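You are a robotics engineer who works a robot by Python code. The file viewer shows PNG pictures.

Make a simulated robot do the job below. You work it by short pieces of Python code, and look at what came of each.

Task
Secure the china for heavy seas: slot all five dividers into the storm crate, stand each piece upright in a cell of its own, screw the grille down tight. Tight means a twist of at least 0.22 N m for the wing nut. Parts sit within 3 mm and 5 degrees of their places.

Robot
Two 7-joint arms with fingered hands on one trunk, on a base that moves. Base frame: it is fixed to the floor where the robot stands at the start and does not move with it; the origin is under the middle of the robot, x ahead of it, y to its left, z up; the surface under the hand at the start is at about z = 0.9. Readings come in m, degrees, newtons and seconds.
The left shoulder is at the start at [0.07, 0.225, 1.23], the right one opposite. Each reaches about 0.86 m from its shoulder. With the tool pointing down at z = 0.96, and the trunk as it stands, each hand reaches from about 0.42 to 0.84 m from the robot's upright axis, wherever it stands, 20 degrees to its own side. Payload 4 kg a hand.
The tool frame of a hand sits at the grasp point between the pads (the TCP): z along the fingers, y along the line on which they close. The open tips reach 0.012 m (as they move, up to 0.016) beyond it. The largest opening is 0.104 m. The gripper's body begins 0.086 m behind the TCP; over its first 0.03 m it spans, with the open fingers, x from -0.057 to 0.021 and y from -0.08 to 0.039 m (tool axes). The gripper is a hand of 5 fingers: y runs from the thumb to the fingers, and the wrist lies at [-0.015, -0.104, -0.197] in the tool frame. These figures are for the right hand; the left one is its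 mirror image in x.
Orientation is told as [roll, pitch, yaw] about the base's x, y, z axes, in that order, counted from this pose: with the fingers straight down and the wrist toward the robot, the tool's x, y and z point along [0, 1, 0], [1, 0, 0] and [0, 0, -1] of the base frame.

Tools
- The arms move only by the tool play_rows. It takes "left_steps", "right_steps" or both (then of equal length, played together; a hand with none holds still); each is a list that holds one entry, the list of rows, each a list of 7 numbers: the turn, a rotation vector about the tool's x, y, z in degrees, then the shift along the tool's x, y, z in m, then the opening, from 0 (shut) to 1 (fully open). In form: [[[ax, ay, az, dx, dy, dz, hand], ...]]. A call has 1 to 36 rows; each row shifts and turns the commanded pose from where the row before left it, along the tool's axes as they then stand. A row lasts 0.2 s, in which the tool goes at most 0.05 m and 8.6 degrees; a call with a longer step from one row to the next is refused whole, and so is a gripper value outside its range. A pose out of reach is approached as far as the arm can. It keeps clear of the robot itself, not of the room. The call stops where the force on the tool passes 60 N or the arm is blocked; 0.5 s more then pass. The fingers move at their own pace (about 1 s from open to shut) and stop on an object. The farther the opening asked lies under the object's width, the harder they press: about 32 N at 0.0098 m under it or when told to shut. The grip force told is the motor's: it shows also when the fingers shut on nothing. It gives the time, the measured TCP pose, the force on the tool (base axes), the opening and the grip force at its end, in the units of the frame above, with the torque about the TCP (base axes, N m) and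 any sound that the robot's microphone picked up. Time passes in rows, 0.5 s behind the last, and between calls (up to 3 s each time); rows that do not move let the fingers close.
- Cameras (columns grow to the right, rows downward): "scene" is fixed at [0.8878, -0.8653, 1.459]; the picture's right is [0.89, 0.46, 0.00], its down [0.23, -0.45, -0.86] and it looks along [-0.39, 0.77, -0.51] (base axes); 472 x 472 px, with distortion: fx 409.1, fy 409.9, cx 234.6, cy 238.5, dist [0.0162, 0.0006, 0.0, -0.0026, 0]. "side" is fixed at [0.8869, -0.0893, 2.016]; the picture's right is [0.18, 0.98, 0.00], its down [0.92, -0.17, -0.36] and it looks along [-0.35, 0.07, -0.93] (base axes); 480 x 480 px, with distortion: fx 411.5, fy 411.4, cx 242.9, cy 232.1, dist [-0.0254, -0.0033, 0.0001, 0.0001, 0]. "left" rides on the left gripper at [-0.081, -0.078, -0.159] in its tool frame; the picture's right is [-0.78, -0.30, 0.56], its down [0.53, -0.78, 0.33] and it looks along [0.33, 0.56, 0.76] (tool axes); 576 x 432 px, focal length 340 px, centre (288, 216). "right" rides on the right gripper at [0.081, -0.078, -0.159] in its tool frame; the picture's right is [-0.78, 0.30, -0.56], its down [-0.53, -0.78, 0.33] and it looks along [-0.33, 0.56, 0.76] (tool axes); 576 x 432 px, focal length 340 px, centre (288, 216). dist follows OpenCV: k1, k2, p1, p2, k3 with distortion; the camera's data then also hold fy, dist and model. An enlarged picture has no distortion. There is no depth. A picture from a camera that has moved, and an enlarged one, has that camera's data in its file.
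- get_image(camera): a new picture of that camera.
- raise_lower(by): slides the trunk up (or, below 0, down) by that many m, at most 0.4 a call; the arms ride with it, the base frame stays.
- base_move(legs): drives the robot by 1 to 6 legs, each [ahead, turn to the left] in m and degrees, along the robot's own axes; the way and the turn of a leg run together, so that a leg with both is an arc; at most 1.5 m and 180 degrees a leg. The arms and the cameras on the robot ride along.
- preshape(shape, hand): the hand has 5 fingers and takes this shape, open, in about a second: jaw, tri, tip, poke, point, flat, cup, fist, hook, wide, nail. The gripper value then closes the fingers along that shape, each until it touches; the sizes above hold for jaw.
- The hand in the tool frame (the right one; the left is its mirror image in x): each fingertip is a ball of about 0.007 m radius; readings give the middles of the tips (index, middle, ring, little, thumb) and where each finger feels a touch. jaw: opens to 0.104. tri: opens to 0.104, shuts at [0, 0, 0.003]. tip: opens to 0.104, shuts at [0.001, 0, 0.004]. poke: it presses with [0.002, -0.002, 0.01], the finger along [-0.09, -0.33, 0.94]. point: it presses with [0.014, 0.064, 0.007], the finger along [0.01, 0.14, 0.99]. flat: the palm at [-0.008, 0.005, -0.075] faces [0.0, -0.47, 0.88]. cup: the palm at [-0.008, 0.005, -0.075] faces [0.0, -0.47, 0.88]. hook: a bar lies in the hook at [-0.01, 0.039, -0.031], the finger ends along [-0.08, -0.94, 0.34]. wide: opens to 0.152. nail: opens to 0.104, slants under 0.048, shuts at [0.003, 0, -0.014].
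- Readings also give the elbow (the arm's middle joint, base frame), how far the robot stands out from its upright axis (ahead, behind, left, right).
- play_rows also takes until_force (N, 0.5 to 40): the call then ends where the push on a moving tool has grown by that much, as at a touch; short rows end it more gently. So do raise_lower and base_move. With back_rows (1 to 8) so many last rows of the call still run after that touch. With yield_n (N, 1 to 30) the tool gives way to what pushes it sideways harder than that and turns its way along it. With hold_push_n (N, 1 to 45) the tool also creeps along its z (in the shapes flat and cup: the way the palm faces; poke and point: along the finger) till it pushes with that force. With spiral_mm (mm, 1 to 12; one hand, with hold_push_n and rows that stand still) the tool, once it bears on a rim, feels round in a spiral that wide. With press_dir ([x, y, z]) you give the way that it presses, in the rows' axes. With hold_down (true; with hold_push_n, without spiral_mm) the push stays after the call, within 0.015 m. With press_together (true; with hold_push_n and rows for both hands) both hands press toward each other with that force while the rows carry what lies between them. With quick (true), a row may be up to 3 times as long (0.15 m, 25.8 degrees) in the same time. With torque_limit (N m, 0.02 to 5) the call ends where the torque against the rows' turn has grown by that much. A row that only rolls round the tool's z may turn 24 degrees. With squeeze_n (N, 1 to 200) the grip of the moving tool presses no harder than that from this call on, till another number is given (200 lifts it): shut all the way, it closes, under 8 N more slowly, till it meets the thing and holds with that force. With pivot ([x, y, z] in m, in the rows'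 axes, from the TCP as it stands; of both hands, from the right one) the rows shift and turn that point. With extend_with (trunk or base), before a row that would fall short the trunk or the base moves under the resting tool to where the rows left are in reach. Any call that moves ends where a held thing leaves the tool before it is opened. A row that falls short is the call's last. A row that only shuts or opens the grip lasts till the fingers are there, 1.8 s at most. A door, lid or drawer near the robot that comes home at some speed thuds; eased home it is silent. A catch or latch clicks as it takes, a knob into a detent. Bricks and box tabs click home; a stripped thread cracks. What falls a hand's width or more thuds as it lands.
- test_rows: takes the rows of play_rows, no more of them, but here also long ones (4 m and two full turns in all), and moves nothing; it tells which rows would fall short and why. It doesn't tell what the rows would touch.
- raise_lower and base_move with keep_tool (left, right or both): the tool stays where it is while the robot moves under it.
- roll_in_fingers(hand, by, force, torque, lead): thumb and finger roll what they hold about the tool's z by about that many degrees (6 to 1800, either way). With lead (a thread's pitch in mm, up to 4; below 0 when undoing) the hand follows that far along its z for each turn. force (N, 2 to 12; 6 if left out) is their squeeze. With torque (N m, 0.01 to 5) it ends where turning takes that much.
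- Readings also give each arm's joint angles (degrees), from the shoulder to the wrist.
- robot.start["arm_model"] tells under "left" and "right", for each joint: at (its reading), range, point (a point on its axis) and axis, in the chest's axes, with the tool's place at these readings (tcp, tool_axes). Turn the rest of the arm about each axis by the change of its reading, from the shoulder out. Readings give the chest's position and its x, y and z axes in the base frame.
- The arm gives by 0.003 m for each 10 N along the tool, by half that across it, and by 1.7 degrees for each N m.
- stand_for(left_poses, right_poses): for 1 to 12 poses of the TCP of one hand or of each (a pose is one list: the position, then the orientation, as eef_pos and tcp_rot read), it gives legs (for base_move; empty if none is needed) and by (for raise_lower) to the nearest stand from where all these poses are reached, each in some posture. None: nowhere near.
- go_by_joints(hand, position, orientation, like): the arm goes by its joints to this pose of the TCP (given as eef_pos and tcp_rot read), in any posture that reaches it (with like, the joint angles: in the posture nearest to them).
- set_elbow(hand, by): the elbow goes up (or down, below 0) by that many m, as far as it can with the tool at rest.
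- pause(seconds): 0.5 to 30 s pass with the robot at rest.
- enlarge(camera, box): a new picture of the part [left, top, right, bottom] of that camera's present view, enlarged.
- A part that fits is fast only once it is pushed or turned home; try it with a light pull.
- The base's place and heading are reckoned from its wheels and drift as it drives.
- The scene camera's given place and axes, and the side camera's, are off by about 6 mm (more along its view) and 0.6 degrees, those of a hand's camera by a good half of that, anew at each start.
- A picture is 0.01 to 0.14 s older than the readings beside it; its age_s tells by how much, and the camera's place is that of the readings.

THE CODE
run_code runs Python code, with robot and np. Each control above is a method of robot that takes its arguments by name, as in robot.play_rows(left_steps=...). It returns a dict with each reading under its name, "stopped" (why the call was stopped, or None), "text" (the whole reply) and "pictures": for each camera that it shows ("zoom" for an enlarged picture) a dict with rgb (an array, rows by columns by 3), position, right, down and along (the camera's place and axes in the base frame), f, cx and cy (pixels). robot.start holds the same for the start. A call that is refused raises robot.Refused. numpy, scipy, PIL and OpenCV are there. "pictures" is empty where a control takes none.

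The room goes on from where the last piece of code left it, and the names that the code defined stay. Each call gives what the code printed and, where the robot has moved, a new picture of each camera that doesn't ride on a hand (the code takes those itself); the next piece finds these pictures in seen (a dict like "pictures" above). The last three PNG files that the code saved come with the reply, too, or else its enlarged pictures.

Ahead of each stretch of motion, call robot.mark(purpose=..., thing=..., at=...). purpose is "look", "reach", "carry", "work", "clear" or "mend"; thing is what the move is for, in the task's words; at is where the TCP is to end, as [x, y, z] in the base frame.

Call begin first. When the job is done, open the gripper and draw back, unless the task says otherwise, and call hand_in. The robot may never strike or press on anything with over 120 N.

Request:
begin()

```text
The code runs in /workdir/runs/start0.
time: 0.0
left_eef_pos: [0.5507, 0.2788, 1.1958]
left_tcp_rot: [0.0, 0.0, 0.0]
left_ft_force: [0.5, -0.1, -1.2]
left_moment: [-0.02, -0.01, -0.03]
left_width: 0.1037
left_grip_force: 0.0
left_shape: jaw
left_fingertips: [[-0.0064, 0.059, 0.003], [0.0114, 0.0592, 0.004], [0.0277, 0.0595, 0.0], [0.0423, 0.0564, -0.0189], [-0.0004, -0.0593, 0.0021]]
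left_joint angles: [72.2, 46.9, -33.5, 106.5, 58.9, -107.7, 36.7]
left_elbow: [0.2978, 0.4593, 1.1734]
right_eef_pos: [0.5347, -0.1176, 1.2181]
right_tcp_rot: [0.0, -0.1, 0.0]
right_ft_force: [-0.1, -0.9, 0.3]
right_moment: [-0.01, -0.01, 0.02]
right_width: 0.1036
right_grip_force: 0.1
right_shape: jaw
right_fingertips: [[0.0063, 0.0575, 0.0032], [-0.0113, 0.0584, 0.0045], [-0.0277, 0.0591, 0.0001], [-0.0431, 0.0578, -0.019], [0.0001, -0.0593, 0.0018]]
right_joint angles: [90.2, 31.2, -55.4, 106.6, -117.5, 109.7, -119.1]
right_elbow: [0.3627, -0.3793, 1.24]
trunk travel left (down, up): [-0.725, 0.215]
robot x, y, heading: [-0.0001, 0.0015, -0.1]
stands out: [0.627, 0.27, 0.54, 0.458]
chest position: [0.0011, -0.0002, 1.2295]
chest axes: [[1.0, 0.0, -0.0002], [0.0, 1.0, -0.0001], [0.0002, 0.0001, 1.0]]
at 0 s; pictures: scene, side
```

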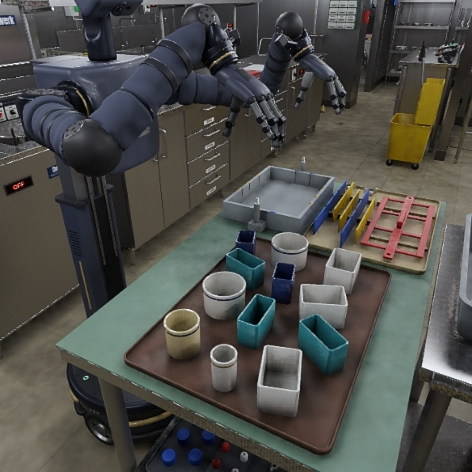

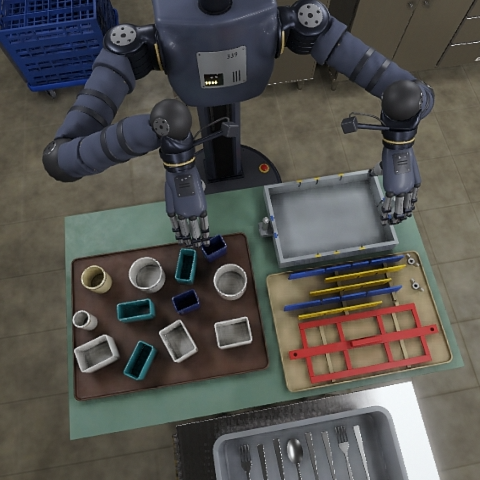

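```python
import numpy as np, cv2, json
from PIL import Image
print(robot.start.keys())
for k,v in robot.start['pictures'].items():
    print(k,{a:(b if a!='rgb' else b.shape) for a,b in v.items()})
print(robot.start['arm_model'])
def save(p,name):
    Image.fromarray(p['rgb']).save(name)
z1=robot.enlarge(camera='side',box=[250,155,430,290])
print(z1.keys())
p=z1['pictures']['zoom']; print({a:(b if a!='rgb' else b.shape) for a,b in p.items()})
z2=robot.enlarge(camera='side',box=[260,240,460,400])
z3=robot.enlarge(camera='side',box=[60,220,280,410])
```

```text
dict_keys(['stopped', 'text', 'time', 'left_eef_pos', 'left_tcp_rot', 'left_ft_force', 'left_moment', 'left_width', 'left_grip_force', 'left_shape', 'left_fingertips', 'left_joint angles', 'left_elbow', 'right_eef_pos', 'right_tcp_rot', 'right_ft_force', 'right_moment', 'right_width', 'right_grip_force', 'right_shape', 'right_fingertips', 'right_joint angles', 'right_elbow', 'trunk travel left (down, up)', 'robot x, y, heading', 'stands out', 'chest position', 'chest axes', 'pictures', 'arm_model'])
scene {'position': array([ 0.8878, -0.8653,  1.459 ]), 'right': array([0.8893, 0.4573, 0.    ]), 'down': array([ 0.2329, -0.4529, -0.8606]), 'along': array([-0.3935,  0.7654, -0.5093]), 'f': 409.1, 'cx': 234.6, 'cy': 238.5, 'fy': 409.9, 'dist': array([ 0.0162,  0.0006,  0.    , -0.0026,  0.    ]), 'model': 'radial', 'age_s': 0.109, 'rgb': (472, 472, 3)}
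right {'position': array([ 0.4558, -0.0356,  1.3738]), 'right': array([ 0.2961, -0.7756,  0.5575]), 'down': array([-0.7769, -0.5351, -0.3318]), 'along': array([ 0.5557, -0.3348, -0.761 ]), 'f': 340.4, 'cx': 288.0, 'cy': 216.0, 'age_s': 0.114, 'rgb': (432, 576, 3)}
left {'position': array([0.4721, 0.1977, 1.3535]), 'right': array([-0.2954, -0.7768, -0.5562]), 'down': array([-0.7776,  0.5337, -0.3325]), 'along': array([ 0.5551,  0.3343, -0.7617]), 'f': 340.4, 'cx': 288.0, 'cy': 216.0, 'age_s': 0.118, 'rgb': (432, 576, 3)}
side {'position': array([ 0.8869, -0.0893,  2.016 ]), 'right': array([0.1816, 0.9834, 0.    ]), 'down': array([ 0.918 , -0.1695, -0.3585]), 'along': array([-0.3526,  0.0651, -0.9335]), 'f': 411.5, 'cx': 242.9, 'cy': 232.1, 'fy': 411.4, 'dist': array([-0.0254, -0.0033,  0.0001,  0.0001,  0.    ]), 'model': 'radial', 'age_s': 0.123, 'rgb': (480, 480, 3)}
{'left': {'at': [72.23, 46.89, -33.48, 106.51, 58.9, -107.73, 36.68], 'range': [[-66.0, 170.0], [-23.0, 147.0], [-147.0, 147.0], [2.0, 144.0], [-164.0, 164.0], [-115.0, 115.0], [-172.0, 172.0]], 'point': [[0.0697, 0.1549, 0.0001], [0.0697, 0.2249, 0.0001], [0.1342, 0.2972, -0.0205], [0.2973, 0.4583, -0.0553], [0.3557, 0.4137, 0.0143], [0.4457, 0.2938, 0.1625], [0.4788, 0.2938, 0.1186]], 'axis': [[0.0, -1.0, -0.0001], [0.3051, -0.0001, 0.9523], [-0.6508, -0.7301, 0.2084], [0.4116, -0.5699, -0.7112], [-0.4268, 0.5689, -0.703], [-0.4769, -0.8021, -0.3595], [-0.6019, -0.0001, 0.7986]], 'slides': [False, False, False, False, False, False, False], 'tcp': [0.5501, 0.2788, -0.0347], 'tool_axes': [[-0.0001, 1.0, 0.0], [1.0, 0.0001, 0.0001], [0.0001, 0.0, -1.0]]}, 'right': {'at': [90.21, 31.16, -55.42, 106.57, -117.46, 109.7, -119.07], 'range': [[-66.0, 170.0], [-23.0, 147.0], [-147.0, 147.0], [2.0, 144.0], [-164.0,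 164.0], [-115.0, 115.0], [-172.0, 172.0]], 'point': [[0.0697, -0.1551, 0.0001], [0.0697, -0.2251, 0.0001], [0.1545, -0.2763, 0.0004], [0.3606, -0.3818, 0.0125], [0.3955, -0.306, 0.0699], [0.4297, -0.1326, 0.1847], [0.4628, -0.1326, 0.1408]], 'axis': [[0.0, -1.0, -0.0001], [0.0038, 0.0001, -1.0], [0.8557, -0.5175, 0.0032], [-0.2969, -0.4857, 0.8222], [0.1623, 0.8228, 0.5447], [-0.6982, 0.4858, -0.5259], [0.6018, 0.0003, -0.7987]], 'slides': [False, False, False, False, False, False, False], 'tcp': [0.5342, -0.1175, -0.0126], 'tool_axes': [[-0.0002, 1.0, 0.0002], [1.0, 0.0002, -0.0001], [-0.0001, 0.0002, -1.0]]}}
dict_keys(['stopped', 'text', '2.65 times; it has an f, cx and cy of its own', 'pictures'])
{'position': array([ 0.8869, -0.0893,  2.016 ]), 'right': array([0.1816, 0.9834, 0.    ]), 'down': array([ 0.918 , -0.1695, -0.3585]), 'along': array([-0.3526,  0.0651, -0.9335]), 'f': 1089.7, 'cx': -18.8, 'cy': 265.6, 'age_s': 0.123, 'rgb': (480, 480, 3)}
at 0 s; pictures: 002_zoom.png, 003_zoom.png, 004_zoom.png
```

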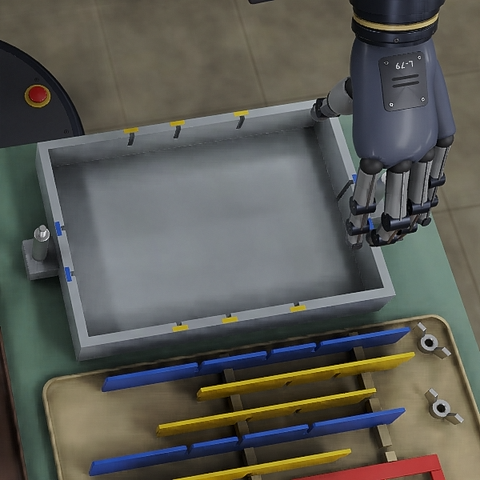

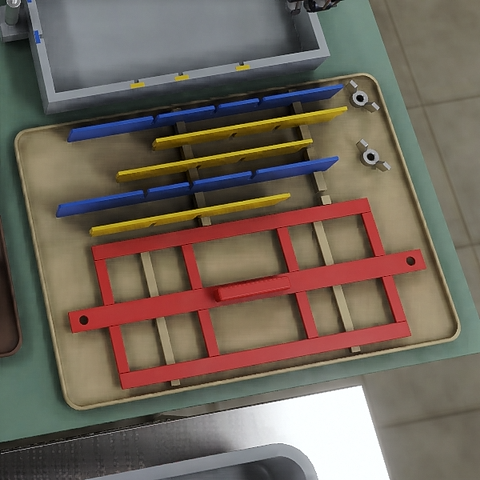

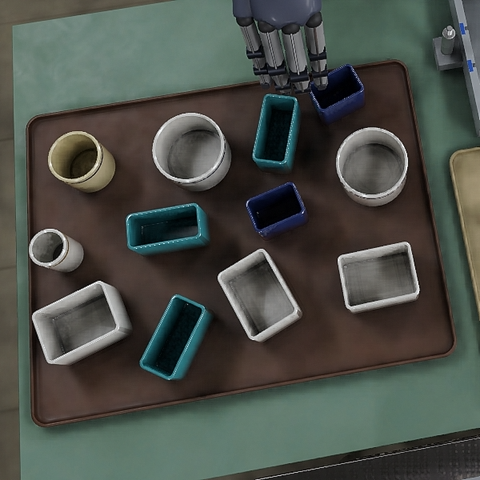

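```python
PIC={}
def zoom(cam,box,name):
    r=robot.enlarge(camera=cam,box=box); p=r['pictures']['zoom']; PIC[name]=p; return p
def grab(cam,name):
    r=robot.get_image(camera=cam); p=r['pictures'][cam]; PIC[name]=p; return p
PIC['z1']=z1['pictures']['zoom'];PIC['z2']=z2['pictures']['zoom'];PIC['z3']=z3['pictures']['zoom']
def up(name,fn=None,s=2):
    im=Image.fromarray(PIC[name]['rgb']); im=im.resize((int(im.width*s),int(im.height*s)),Image.LANCZOS); im.save(fn or name+'.png')
grab('left','L0');grab('right','R0');up('L0');up('R0')
zoom('scene',[210,150,340,280],'sc1');up('sc1')
```

```text
at 0 s; pictures: L0.png, R0.png, sc1.png
```

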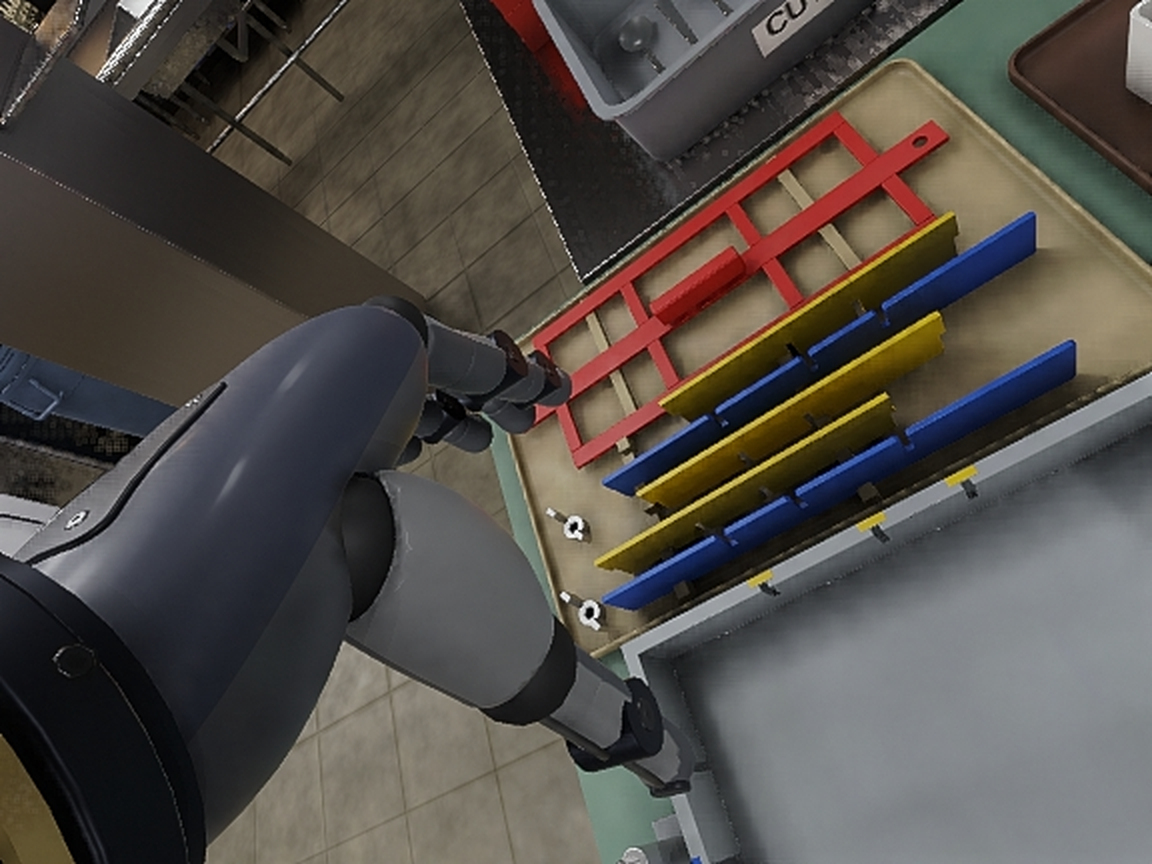

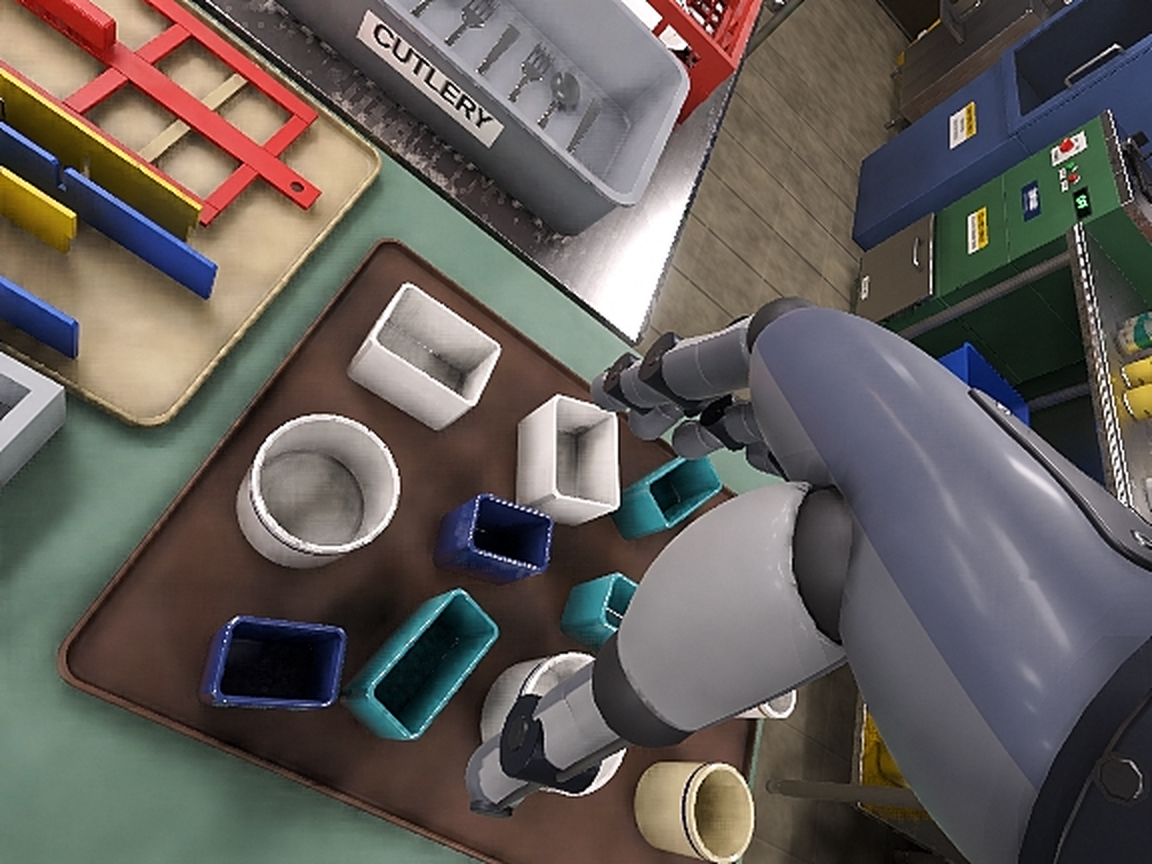

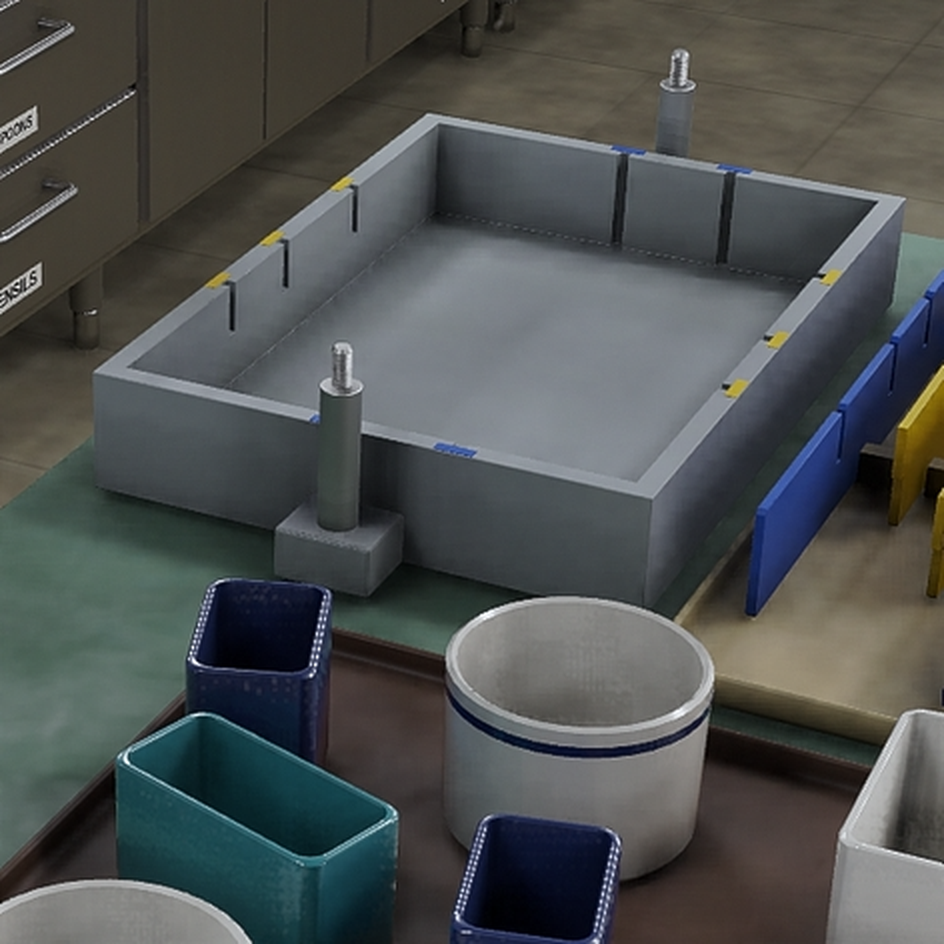

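```python
from scipy.spatial.transform import Rotation as Rot
import os
def Rm(p): return np.array([p['right'],p['down'],p['along']],float)
def proj(p,X):
    X=np.asarray(X,float); c=(X-p['position'])@Rm(p).T
    return np.stack([p['f']*c[...,0]/c[...,2]+p['cx'],p['f']*c[...,1]/c[...,2]+p['cy']],-1)
def ray(p,uv):
    uv=np.asarray(uv,float)
    d=np.stack([(uv[...,0]-p['cx'])/p['f'],(uv[...,1]-p['cy'])/p['f'],np.ones(uv.shape[:-1])],-1)@Rm(p)
    return d/np.linalg.norm(d,axis=-1,keepdims=True)
def hit(p,uv,z):
    d=ray(p,uv); t=(z-p['position'][2])/d[...,2]
    return p['position']+d*t[...,None]
def tri(obs):
    A=np.zeros((3,3));b=np.zeros(3)
    for p,uv in obs:
        d=ray(p,uv);M=np.eye(3)-np.outer(d,d);A+=M;b+=M@p['position']
    X=np.linalg.solve(A,b)
    res=[np.linalg.norm(np.cross(X-p['position'],ray(p,uv))) for p,uv in obs]
    return X,res
def mosaic(cam,box,tile=80,step=70,F=None):
    ps=[]
    l,t,r,b=box
    xs=list(range(l,r-tile,step))+[r-tile]; ys=list(range(t,b-tile,step))+[b-tile]
    for y in ys:
        for x in xs:
            ps.append(robot.enlarge(camera=cam,box=[x,y,x+tile,y+tile])['pictures']['zoom'])
    F=F or ps[0]['f']
    # normalized extents
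    ex=np.array([[(0-p['cx'])/p['f'],(0-p['cy'])/p['f'],(p['rgb'].shape[1]-p['cx'])/p['f'],(p['rgb'].shape[0]-p['cy'])/p['f']] for p in ps])
    x0,y0=ex[:,0].min(),ex[:,1].min();x1,y1=ex[:,2].max(),ex[:,3].max()
    W=int((x1-x0)*F);H=int((y1-y0)*F);cx=-x0*F;cy=-y0*F
    acc=np.zeros((H,W,3),np.float32);wt=np.zeros((H,W),np.float32)
    for p in ps:
        s=F/p['f'];M=np.array([[s,0,cx-s*p['cx']],[0,s,cy-s*p['cy']]])
        h,w=p['rgb'].shape[:2]
        ww=np.minimum.outer(np.minimum(np.arange(h)+1,h-np.arange(h)),np.minimum(np.arange(w)+1,w-np.arange(w))).astype(np.float32)
        ww=np.minimum(ww,30)
        im=cv2.warpAffine(p['rgb'].astype(np.float32),M,(W,H),flags=cv2.INTER_LINEAR,borderMode=cv2.BORDER_REPLICATE)
        w2=cv2.warpAffine(ww,M,(W,H))
        acc+=im*w2[...,None];wt+=w2
    out=dict(ps[0]);out.update(rgb=(acc/np.maximum(wt,1e-6)[...,None]).clip(0,255).astype(np.uint8),f=F,cx=cx,cy=cy)
    return out
def crop(p,box,s=1,fn='c.png',pts=None,grid=0,gamma=1.0):
    l,t,r,b=[int(v) for v in box]
    M=np.array([[s,0,-l*s+0.0],[0,s,-t*s+0.0]],float)
    im=cv2.warpAffine(p['rgb'],M,(int((r-l)*s),int((b-t)*s)),flags=cv2.INTER_CUBIC)
    if gamma!=1: im=(255*(im/255.)**gamma).astype(np.uint8)
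    if grid:
        for x in range((l//grid+1)*grid,r,grid):
            cv2.line(im,(int((x-l)*s),0),(int((x-l)*s),8),(255,255,0),1);cv2.putText(im,str(x),(int((x-l)*s)-12,20),0,0.4,(255,255,0),1)
        for y in range((t//grid+1)*grid,b,grid):
            cv2.line(im,(0,int((y-t)*s)),(8,int((y-t)*s)),(255,255,0),1);cv2.putText(im,str(y),(10,int((y-t)*s)+4),0,0.4,(255,255,0),1)
    if pts is not None:
        for u,v in np.asarray(pts).reshape(-1,2):
            cv2.drawMarker(im,(int(round((u-l)*s)),int(round((v-t)*s))),(255,0,255),0,9,1)
    Image.fromarray(im).save(fn); return im
import time;t0=time.time()
PIC['S']=mosaic('side',[60,160,470,410]);print(time.time()-t0)
PIC['C']=mosaic('scene',[120,145,460,455]);print(time.time()-t0)
for k in 'SC': print(PIC[k]['rgb'].shape,PIC[k]['f'],PIC[k]['cx'],PIC[k]['cy'])
crop(PIC['S'],[1150,0,2250,700],1,'a.png',grid=100)
crop(PIC['S'],[1200,500,2450,1450],1,'b.png',grid=100)
crop(PIC['C'],[1000,150,2000,850],1.2,'c.png',grid=100)
```

```text
24.90258526802063
49.39657783508301
(1504, 2459, 3) 2439.3 1095.5392541504914 433.7831750227142
(1830, 2011, 3) 2423.1 676.7965510111244 553.1852171388277
at 0 s; pictures: a.png, b.png, c.png
```

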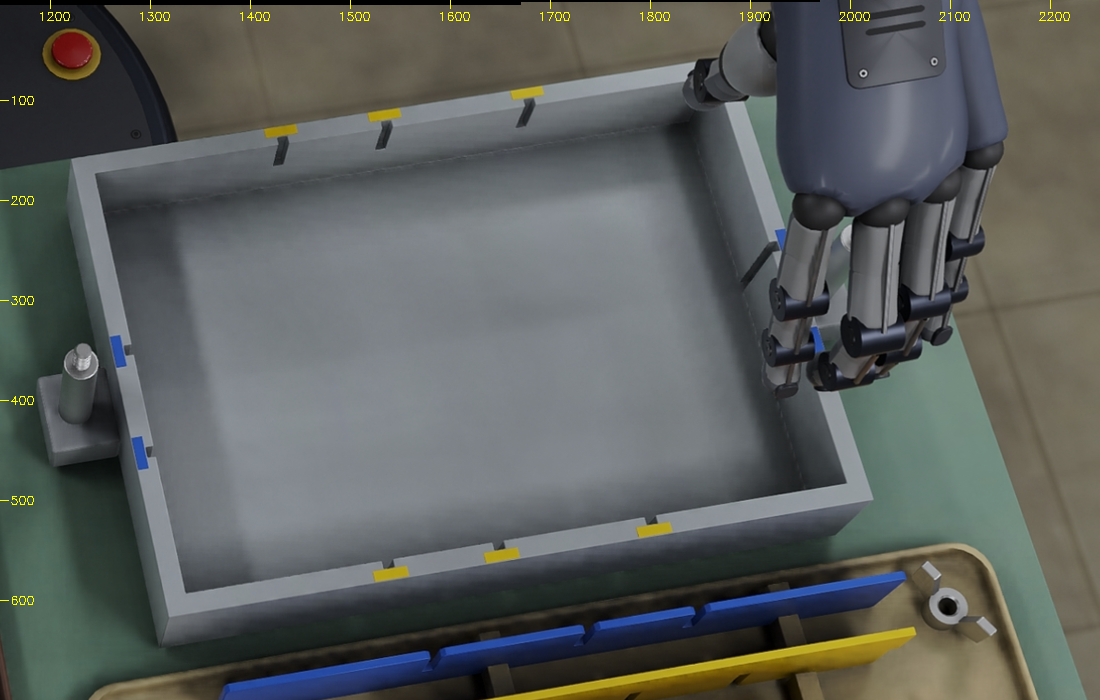

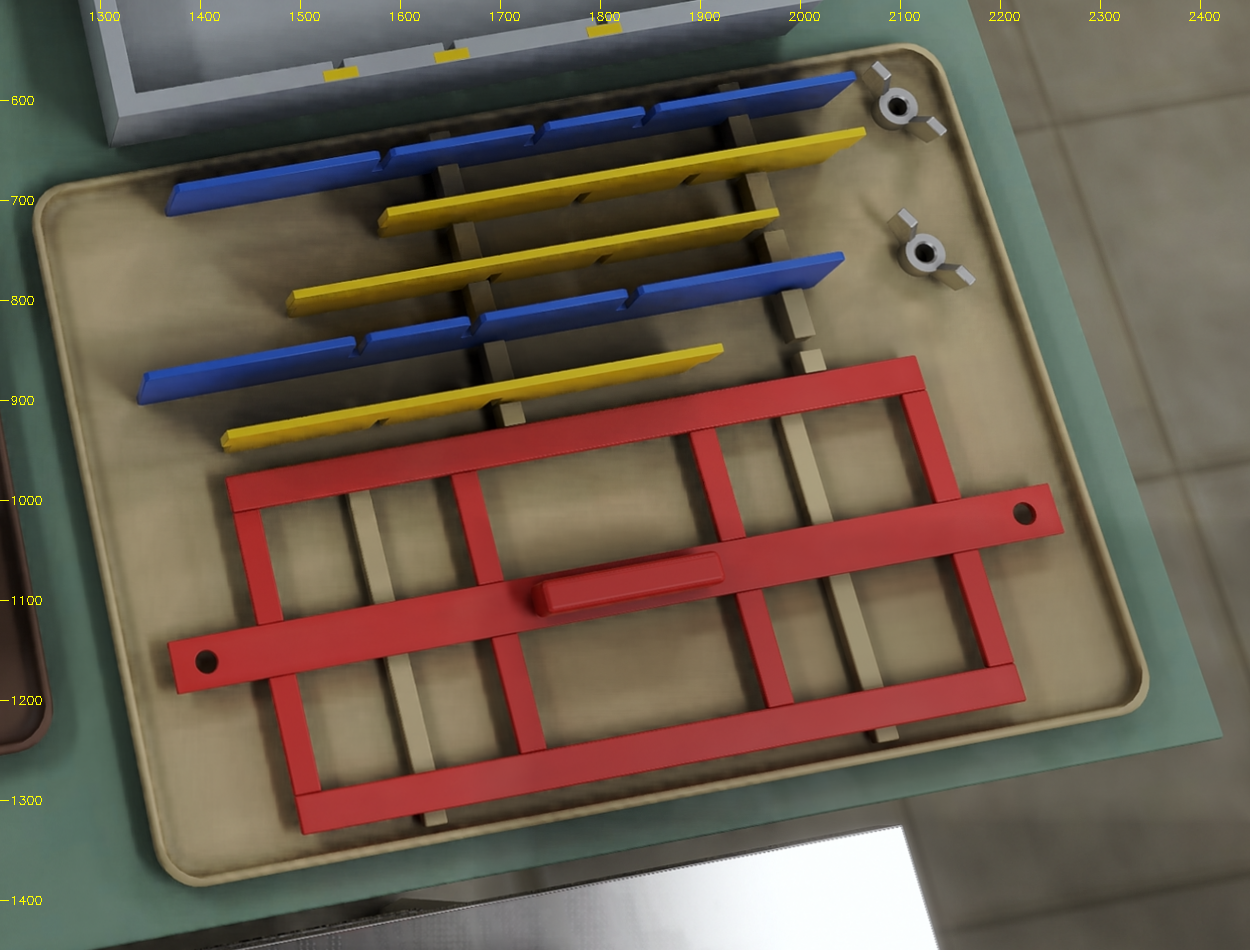

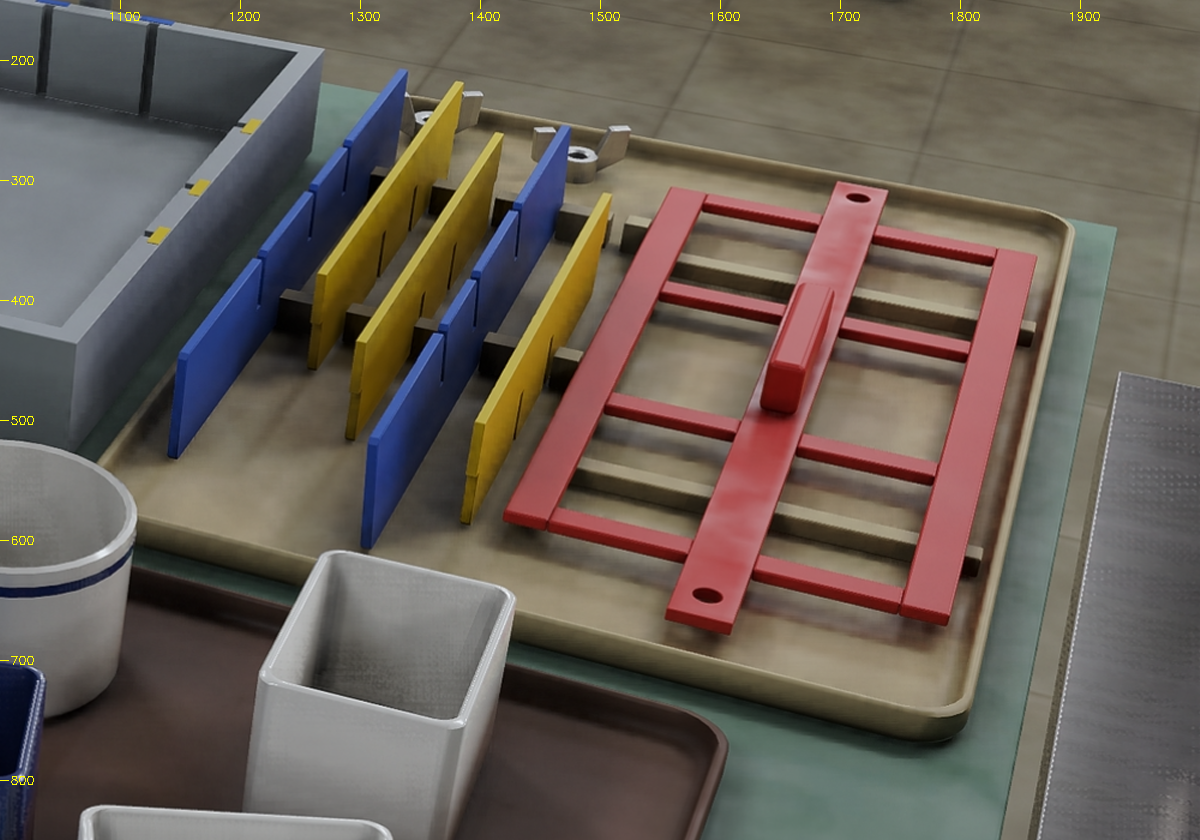

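```python
r=robot.enlarge(camera='left',box=[300,200,444,308]);p=r['pictures']['zoom'];print(p['rgb'].shape,p['f'],p['cx'],p['cy'])
def mosaic2(cam,box,tw=144,th=108,F=None):
    l,t,r,b=box
    xs=list(range(l,r-tw,int(tw*.88)))+[r-tw]; ys=list(range(t,b-th,int(th*.88)))+[b-th]
    ps=[robot.enlarge(camera=cam,box=[x,y,x+tw,y+th])['pictures']['zoom'] for y in ys for x in xs]
    return stitch(ps,F)
def stitch(ps,F=None):
    F=F or ps[0]['f']
    ex=np.array([[(0-p['cx'])/p['f'],(0-p['cy'])/p['f'],(p['rgb'].shape[1]-p['cx'])/p['f'],(p['rgb'].shape[0]-p['cy'])/p['f']] for p in ps])
    x0,y0=ex[:,0].min(),ex[:,1].min();x1,y1=ex[:,2].max(),ex[:,3].max()
    W=int((x1-x0)*F);H=int((y1-y0)*F);cx=-x0*F;cy=-y0*F
    acc=np.zeros((H,W,3),np.float32);wt=np.zeros((H,W),np.float32)
    for p in ps:
        s=F/p['f'];M=np.array([[s,0,cx-s*p['cx']],[0,s,cy-s*p['cy']]])
        h,w=p['rgb'].shape[:2]
        ww=np.minimum.outer(np.minimum(np.arange(h)+1,h-np.arange(h)),np.minimum(np.arange(w)+1,w-np.arange(w))).astype(np.float32)
        ww=np.minimum(ww,30)
        im=cv2.warpAffine(p['rgb'].astype(np.float32),M,(W,H),flags=cv2.INTER_LINEAR,borderMode=cv2.BORDER_REPLICATE)
        w2=cv2.warpAffine(ww,M,(W,H))
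        acc+=im*w2[...,None];wt+=w2
    out=dict(ps[0]);out.update(rgb=(acc/np.maximum(wt,1e-6)[...,None]).clip(0,255).astype(np.uint8),f=F,cx=cx,cy=cy)
    return out
t0=time.time()
PIC['L']=mosaic2('left',[240,20,576,432]);print(time.time()-t0)
PIC['R']=mosaic2('right',[0,0,420,432]);print(time.time()-t0)
for k in 'LR': print(PIC[k]['rgb'].shape,PIC[k]['f'],PIC[k]['cx'],PIC[k]['cy'])
crop(PIC['L'],[0,0,1340,1640],0.85,'a.png',grid=100,gamma=0.8)
crop(PIC['R'],[0,0,1680,1720],0.8,'b.png',grid=100,gamma=0.8)
crop(PIC['C'],[500,0,1400,620],1.3,'c.png',grid=100)
```

```text
(432, 576, 3) 1361.5 -48.0 64.0
11.342142581939697
28.57803964614868
(1648, 1344, 3) 1361.5 192.00000000000003 784.0
(1728, 1680, 3) 1361.5 1152.0 864.0
at 0 s; pictures: a.png, b.png, c.png
```

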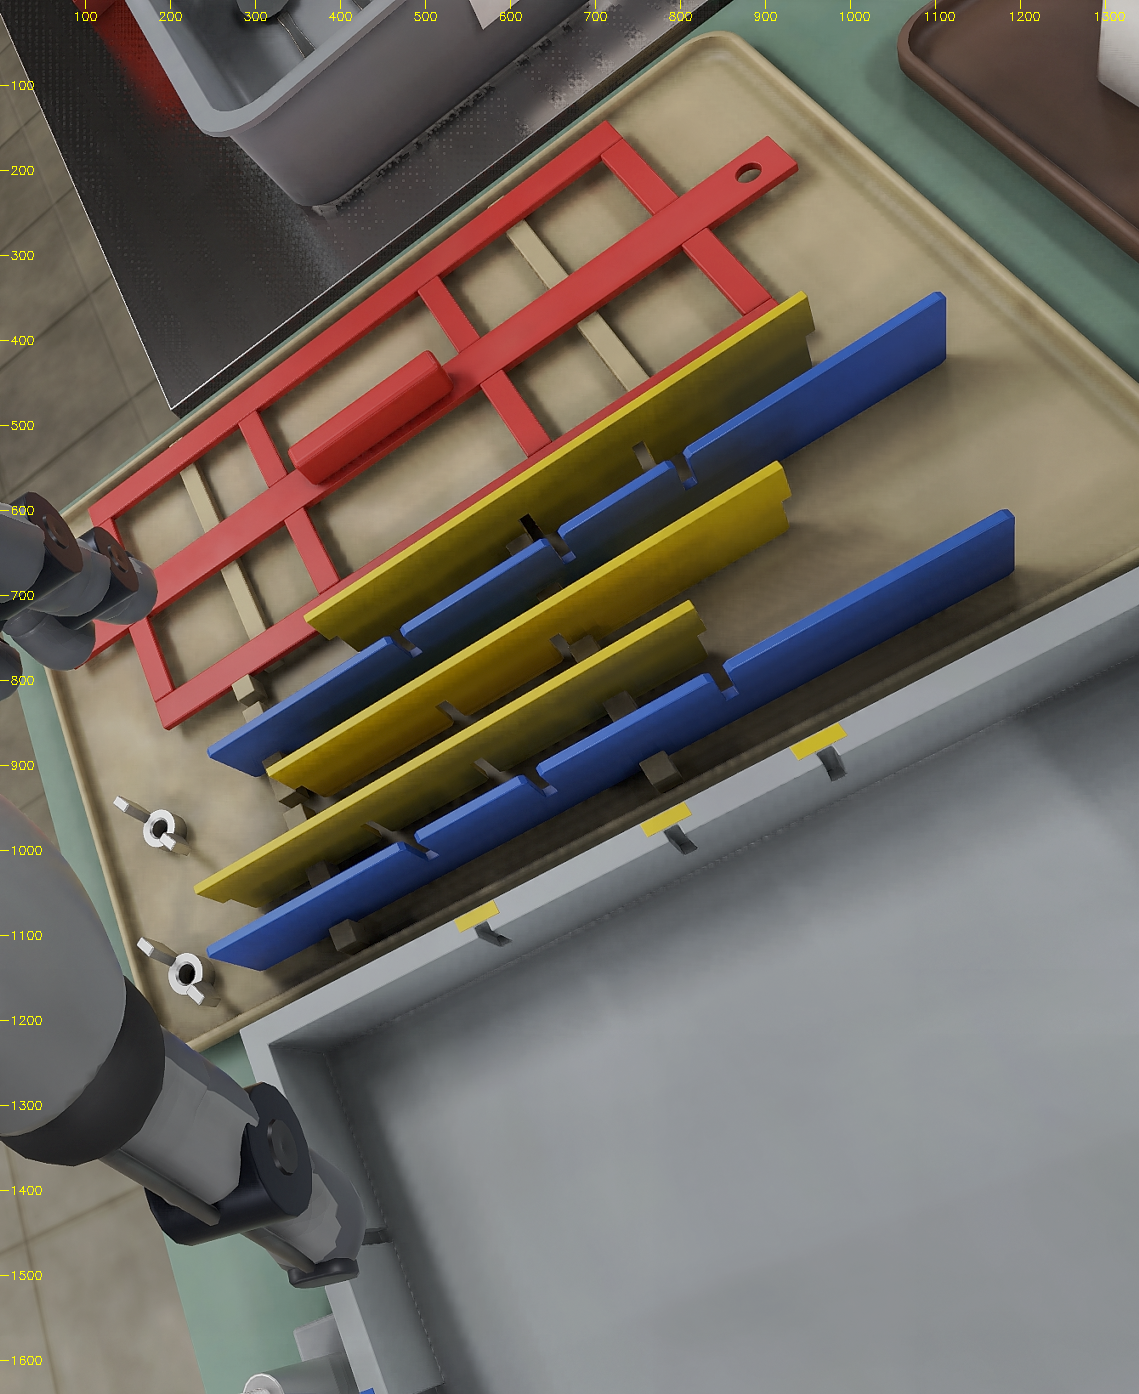

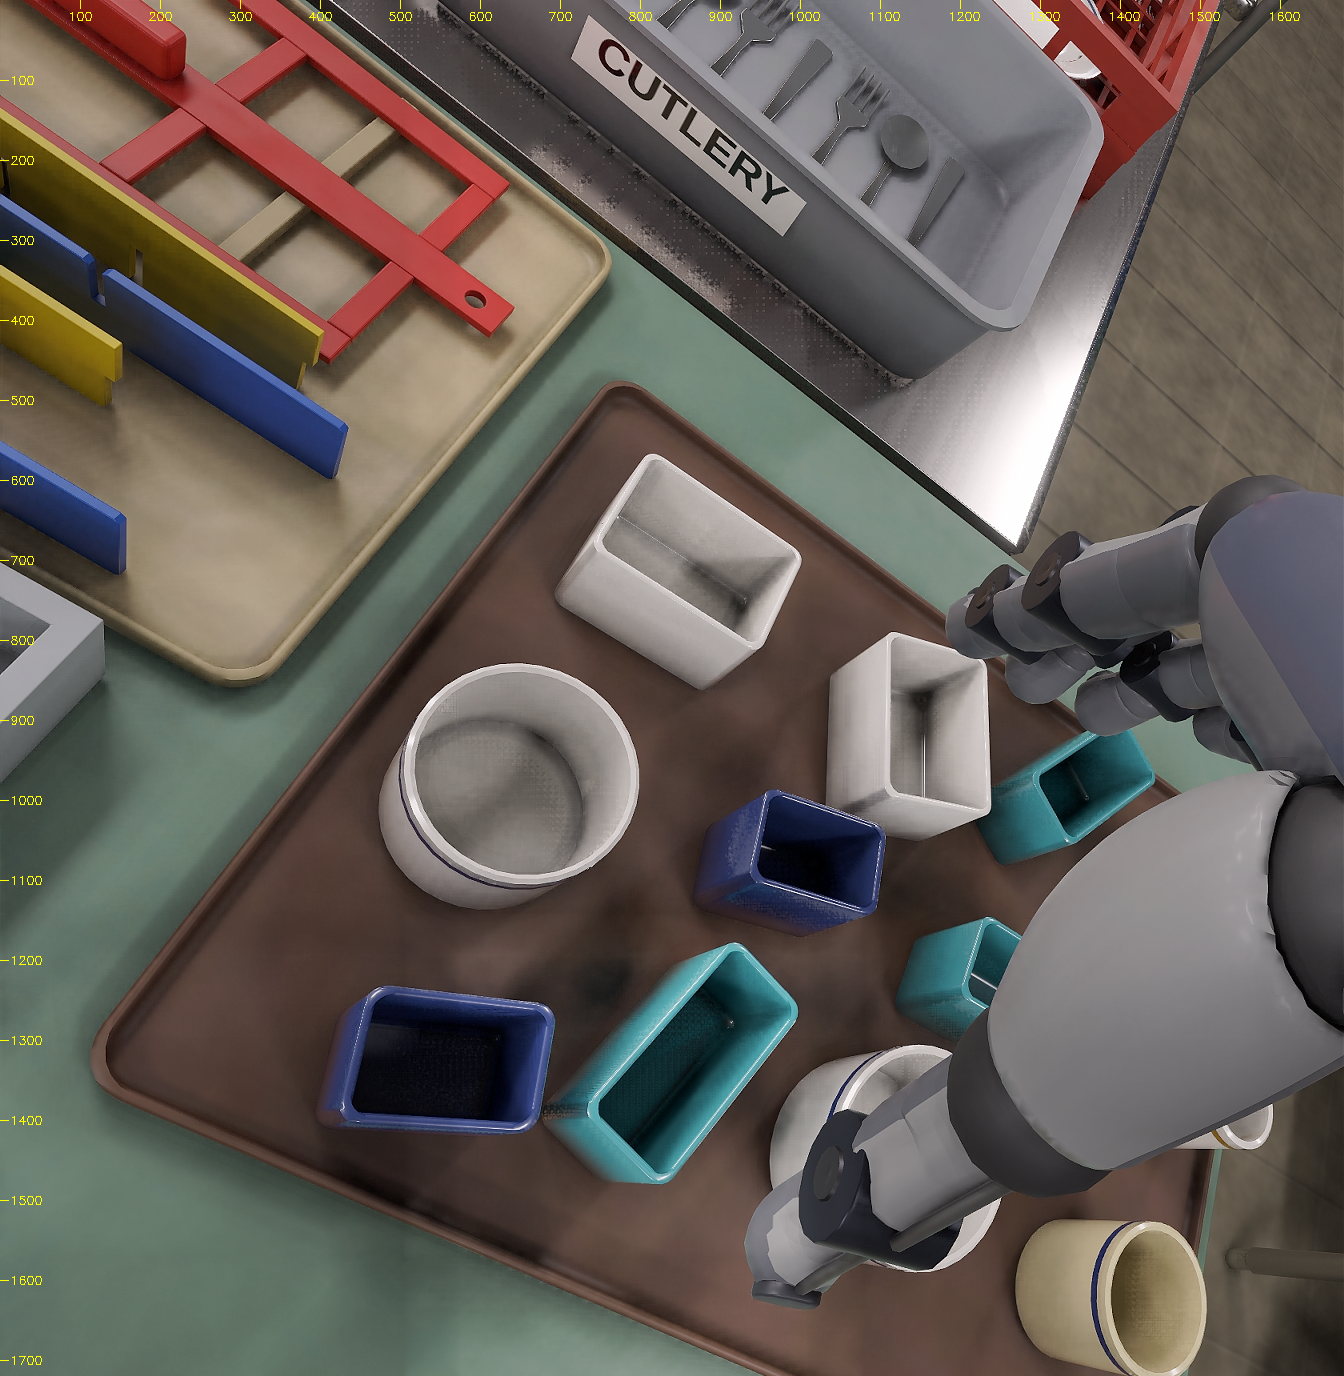

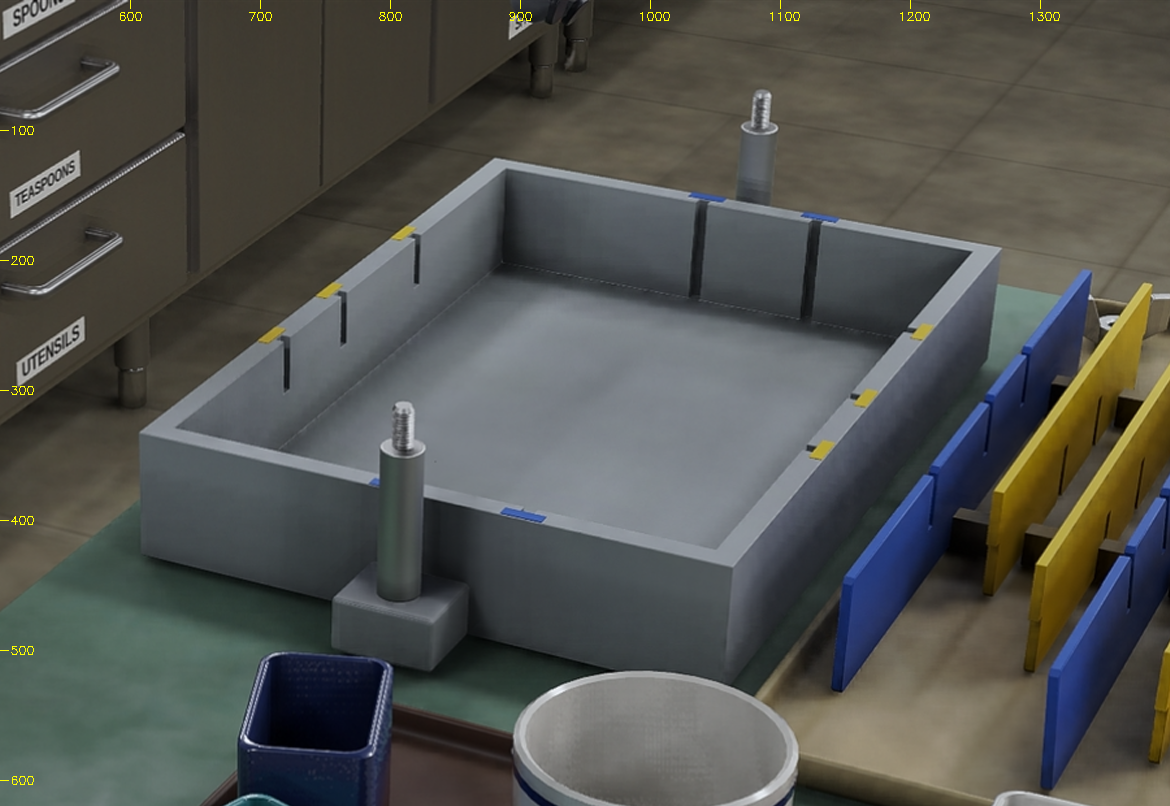

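```python
S,C,L,R=PIC['S'],PIC['C'],PIC['L'],PIC['R']
def cC(u,v): return (500+u/1.3,v/1.3)
def cC2(u,v): return (1000+u/1.2,150+v/1.2)
def cL(u,v): return (u/.85,v/.85)
def cR(u,v): return (u/.8,v/.8)
OBS={
'cr_o_nr':{'S':(1222,157),'C':cC(140,433)},
'cr_o_fr':{'S':(1318,619),'C':cC(733,567),'R':cR(103,623)},
'cr_o_fl':{'S':(2022,499),'C':cC(1001,248),'L':cL(240,1030)},
'cr_i_nr':{'S':(1246,174),'C':cC(176,428)},
'cr_i_fr':{'S':(1335,592),'C':cC(718,549),'R':cR(52,625)},
'cr_i_fl':{'S':(1996,484),'C':cC(970,251),'L':cL(269,1045)},
'yn1':{'S':(1431,131),'C':cC(271,335)},'yn2':{'S':(1534,115),'C':cC(329,290)},'yn3':{'S':(1677,93),'C':cC(402,233)},
'yf1':{'S':(1541,573),'C':cC(822,450),'L':cL(818,741)},'yf2':{'S':(1651,554),'C':cC(866,397),'L':cL(665,820)},'yf3':{'S':(1804,529),'C':cC(923,331),'L':cL(477,916)},
'br2':{'S':(1290,453),'C':cC(523,515)},
'gh_r':{'S':(1406,1161),'C':cC2(707,595),'L':cL(748,172),'R':cR(475,299)},
'gh_l':{'S':(2224,1013),'C':cC2(858,197)},
'g_nr':{'S':(1426,977),'C':cC2(504,513)},
'g_nl':{'S':(2115,855),'C':cC2(671,187),'L':cL(166,727)},
'g_fl':{'S':(2226,1199),'C':cC2(1037,254),'L':cL(89,510)},
'g_fr':{'S':(1502,1333),'C':cC2(949,617),'L':cL(605,121),'R':cR(509,183)},
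'nut1':{'S':(2097,606),'L':cL(186,974)},
'nut2':{'S':(2125,752),'L':cL(160,828),'C':cC2(580,155)},
'stud_r':{'S':(1232,351),'C':cC(402,405)},
'B1r':{'S':(1374,686),'C':cC2(184,351),'L':cL(1010,512),'R':cR(123,516)},
'B1l':{'S':(2054,574),'C':cC2(403,70),'L':cL(208,950)},
'Y1r':{'S':(1584,711),'C':cC2(321,274),'L':cL(692,602)},
'Y1l':{'S':(2063,631),'C':cC2(459,83),'L':cL(196,888)},
'Y2r':{'S':(1492,794),'C':cC2(361,342),'L':cL(780,463),'R':cR(119,344)},
'Y2l':{'S':(1977,712),'C':cC2(499,134),'L':cL(269,771)},
'B2r':{'S':(1344,875),'C':cC2(374,442),'L':cL(941,294),'R':cR(345,426)},
'B2l':{'S':(2042,755),'C':cC2(566,126),'L':cL(209,751)},
'Y3r':{'S':(1425,934),'C':cC2(479,423),'L':cL(804,293),'R':cR(322,331)},
'Y3l':{'S':(1921,847),'C':cC2(607,195),'L':cL(306,617)},
}
from scipy.optimize import least_squares
def corr(p,c):
    q=dict(p);Rw=Rot.from_rotvec(c[3:6]).as_matrix()
    q['position']=p['position']+c[:3]
    for k in('right','down','along'): q[k]=Rw@p[k]
    return q
def orth(p):
    U,_,Vt=np.linalg.svd(Rm(p));M=U@Vt;p['right'],p['down'],p['along']=M;return p
for k in 'SCLR': orth(PIC[k])
names=list(OBS);X0=np.array([tri([(PIC[c],uv) for c,uv in OBS[n].items()])[0] for n in names])
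cams='SCLR';sig={'S':(.005,.008),'C':(.005,.008),'L':(.002,.004),'R':(.002,.004)}
def res(v):
    cs={c:corr(PIC[c],v[6*i:6*i+6]) for i,c in enumerate(cams)};X=v[24:].reshape(-1,3);out=[]
    for i,c in enumerate(cams): out+=list(v[6*i:6*i+3]/sig[c][0])+list(v[6*i+3:6*i+6]/sig[c][1])
    for n,x in zip(names,X):
        for c,uv in OBS[n].items(): out+=list((proj(cs[c],x)-uv)/1.2)
    for grp in (('cr_','yn','yf','br'),('g',),('B','Y')):
        z=np.array([x[2] for n,x in zip(names,X) if n.startswith(grp)]);out+=list((z-z.mean())/.0005)
    return np.array(out)
sol=least_squares(res,np.r_[np.zeros(24),X0.ravel()],loss='soft_l1');v=sol.x
np.set_printoptions(precision=4,suppress=True,linewidth=160)
CAM={c:corr(PIC[c],v[6*i:6*i+6]) for i,c in enumerate(cams)}
for i,c in enumerate(cams): print(c,v[6*i:6*i+3]*1000,np.degrees(v[6*i+3:6*i+6]))
P0=dict(zip(names,v[24:].reshape(-1,3)))
for n in names: print(n,P0[n],{c:np.round(proj(CAM[c],P0[n])-uv,1).tolist() for c,uv in OBS[n].items()})
```

```text
S [ 3.6094  4.0559 -1.6521] [-0.2194 -0.0642 -0.0397]
C [-4.7327 -4.5377  0.0846] [ 0.1488  0.2155 -0.1036]
L [-1.0699 -1.0024  3.1106] [ 0.053  -0.0626  0.1214]
R [ 1.1939  1.0502 -2.0895] [ 0.0063 -0.0785 -0.017 ]
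cr_o_nr [0.3616 0.0716 0.9536] {'S': [0.2, 1.1], 'C': [-0.8, -1.0]}
cr_o_fr [0.5964 0.0677 0.9535] {'S': [-0.2, -3.3], 'C': [-1.4, 0.4], 'R': [0.4, -4.2]}
cr_o_fl [0.6011 0.3983 0.9536] {'S': [0.5, -0.4], 'C': [-0.1, -0.3], 'L': [0.3, -0.3]}
cr_i_nr [0.3722 0.0812 0.9537] {'S': [-0.1, 0.1], 'C': [-0.0, -0.4]}
cr_i_fr [0.5871 0.0774 0.9538] {'S': [-0.7, 0.2], 'C': [-2.4, 0.5], 'R': [-0.2, -1.2]}
cr_i_fl [0.591  0.3889 0.9536] {'S': [-0.1, -2.3], 'C': [1.0, 0.1], 'L': [0.1, -0.3]}
yn1 [0.3658 0.1748 0.9538] {'S': [-0.1, -0.2], 'C': [0.2, 0.2]}
yn2 [0.3666 0.2264 0.9539] {'S': [0.2, -0.1], 'C': [-0.1, 0.5]}
yn3 [0.3674 0.2983 0.9538] {'S': [-0.2, -0.5], 'C': [0.5, 0.2]}
yf1 [0.5955 0.1714 0.9539] {'S': [-0.8, 0.2], 'C': [-0.0, 0.1], 'L': [-0.3, 0.3]}
yf2 [0.596  0.2236 0.954 ] {'S': [0.6, 0.2], 'C': [-0.3, 0.6], 'L': [0.2, 0.0]}
yf3 [0.5971 0.2952 0.9539] {'S': [-0.2, 0.3], 'C': [-0.7, 0.6], 'L': [-0.4, 0.0]}
br2 [0.5173 0.0718 0.9538] {'S': [-0.0, -0.3], 'C': [0.2, 0.3]}
gh_r [0.8328 0.0579 0.9157] {'S': [-0.5, -0.3], 'C': [0.3, 0.7], 'L': [0.3, 1.2], 'R': [0.3, -1.1]}
gh_l [0.8377 0.4272 0.9156] {'S': [0.3, 0.0], 'C': [-0.3, 0.8]}
g_nr [0.7578 0.0845 0.9151] {'S': [-0.6, -0.3], 'C': [0.7, -1.0]}
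g_nl [0.7619 0.4023 0.9154] {'S': [-1.5, 0.4], 'C': [0.0, 0.0], 'L': [-1.3, 0.5]}
g_fl [0.9126 0.401  0.9154] {'S': [-0.1, -0.0], 'C': [-0.8, 0.8], 'L': [-1.4, -0.6]}
g_fr [0.9086 0.0822 0.9153] {'S': [0.3, 0.3], 'C': [-0.1, -0.2], 'L': [1.0, -0.1], 'R': [-0.1, -0.5]}
nut1 [0.6476 0.4348 0.913 ] {'S': [0.8, -0.3], 'L': [0.7, -0.3]}
nut2 [0.7173 0.4239 0.9134] {'S': [-0.1, 0.6], 'L': [-0.6, -0.2], 'C': [-1.7, 0.1]}
stud_r [0.4793 0.0498 0.9978] {'S': [-0.4, -1.4], 'C': [1.4, 0.4]}
B1r [0.6326 0.0865 0.9493] {'S': [1.2, 1.0], 'C': [-1.1, 1.9], 'L': [-0.3, -1.9], 'R': [-1.1, 1.3]}
B1l [0.6376 0.4029 0.9487] {'S': [-0.6, 0.5], 'C': [0.7, -0.9], 'L': [0.0, 0.6]}
Y1r [0.6608 0.1767 0.9489] {'S': [1.7, 0.5], 'C': [0.2, 0.1], 'L': [1.0, 0.2]}
Y1l [0.664  0.3986 0.9487] {'S': [-0.0, 0.0], 'C': [0.6, -0.6], 'L': [0.4, 0.2]}
Y2r [0.6896 0.1268 0.9489] {'S': [0.8, 0.1], 'C': [0.0, -0.3], 'L': [-0.3, 0.1], 'R': [0.4, 1.0]}
Y2l [0.693  0.3485 0.9487] {'S': [-0.4, -0.1], 'C': [0.6, -0.5], 'L': [-0.0, 0.2]}
B2r [0.7128 0.0548 0.9484] {'S': [0.9, 0.6], 'C': [-0.6, -1.5], 'L': [-0.1, -0.5], 'R': [0.1, 0.7]}
B2l [0.7171 0.3708 0.9486] {'S': [-0.5, -0.1], 'C': [0.4, -0.6], 'L': [-0.2, 0.1]}
Y3r [0.744  0.084  0.9489] {'S': [1.6, -0.2], 'C': [1.1, -0.2], 'L': [0.2, -0.2], 'R': [0.0, 1.6]}
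Y3l [0.747  0.3056 0.9487] {'S': [-0.5, 0.4], 'C': [0.6, -1.1], 'L': [0.3, 0.7]}
at 0 s; pictures: none, as the robot has not moved
```

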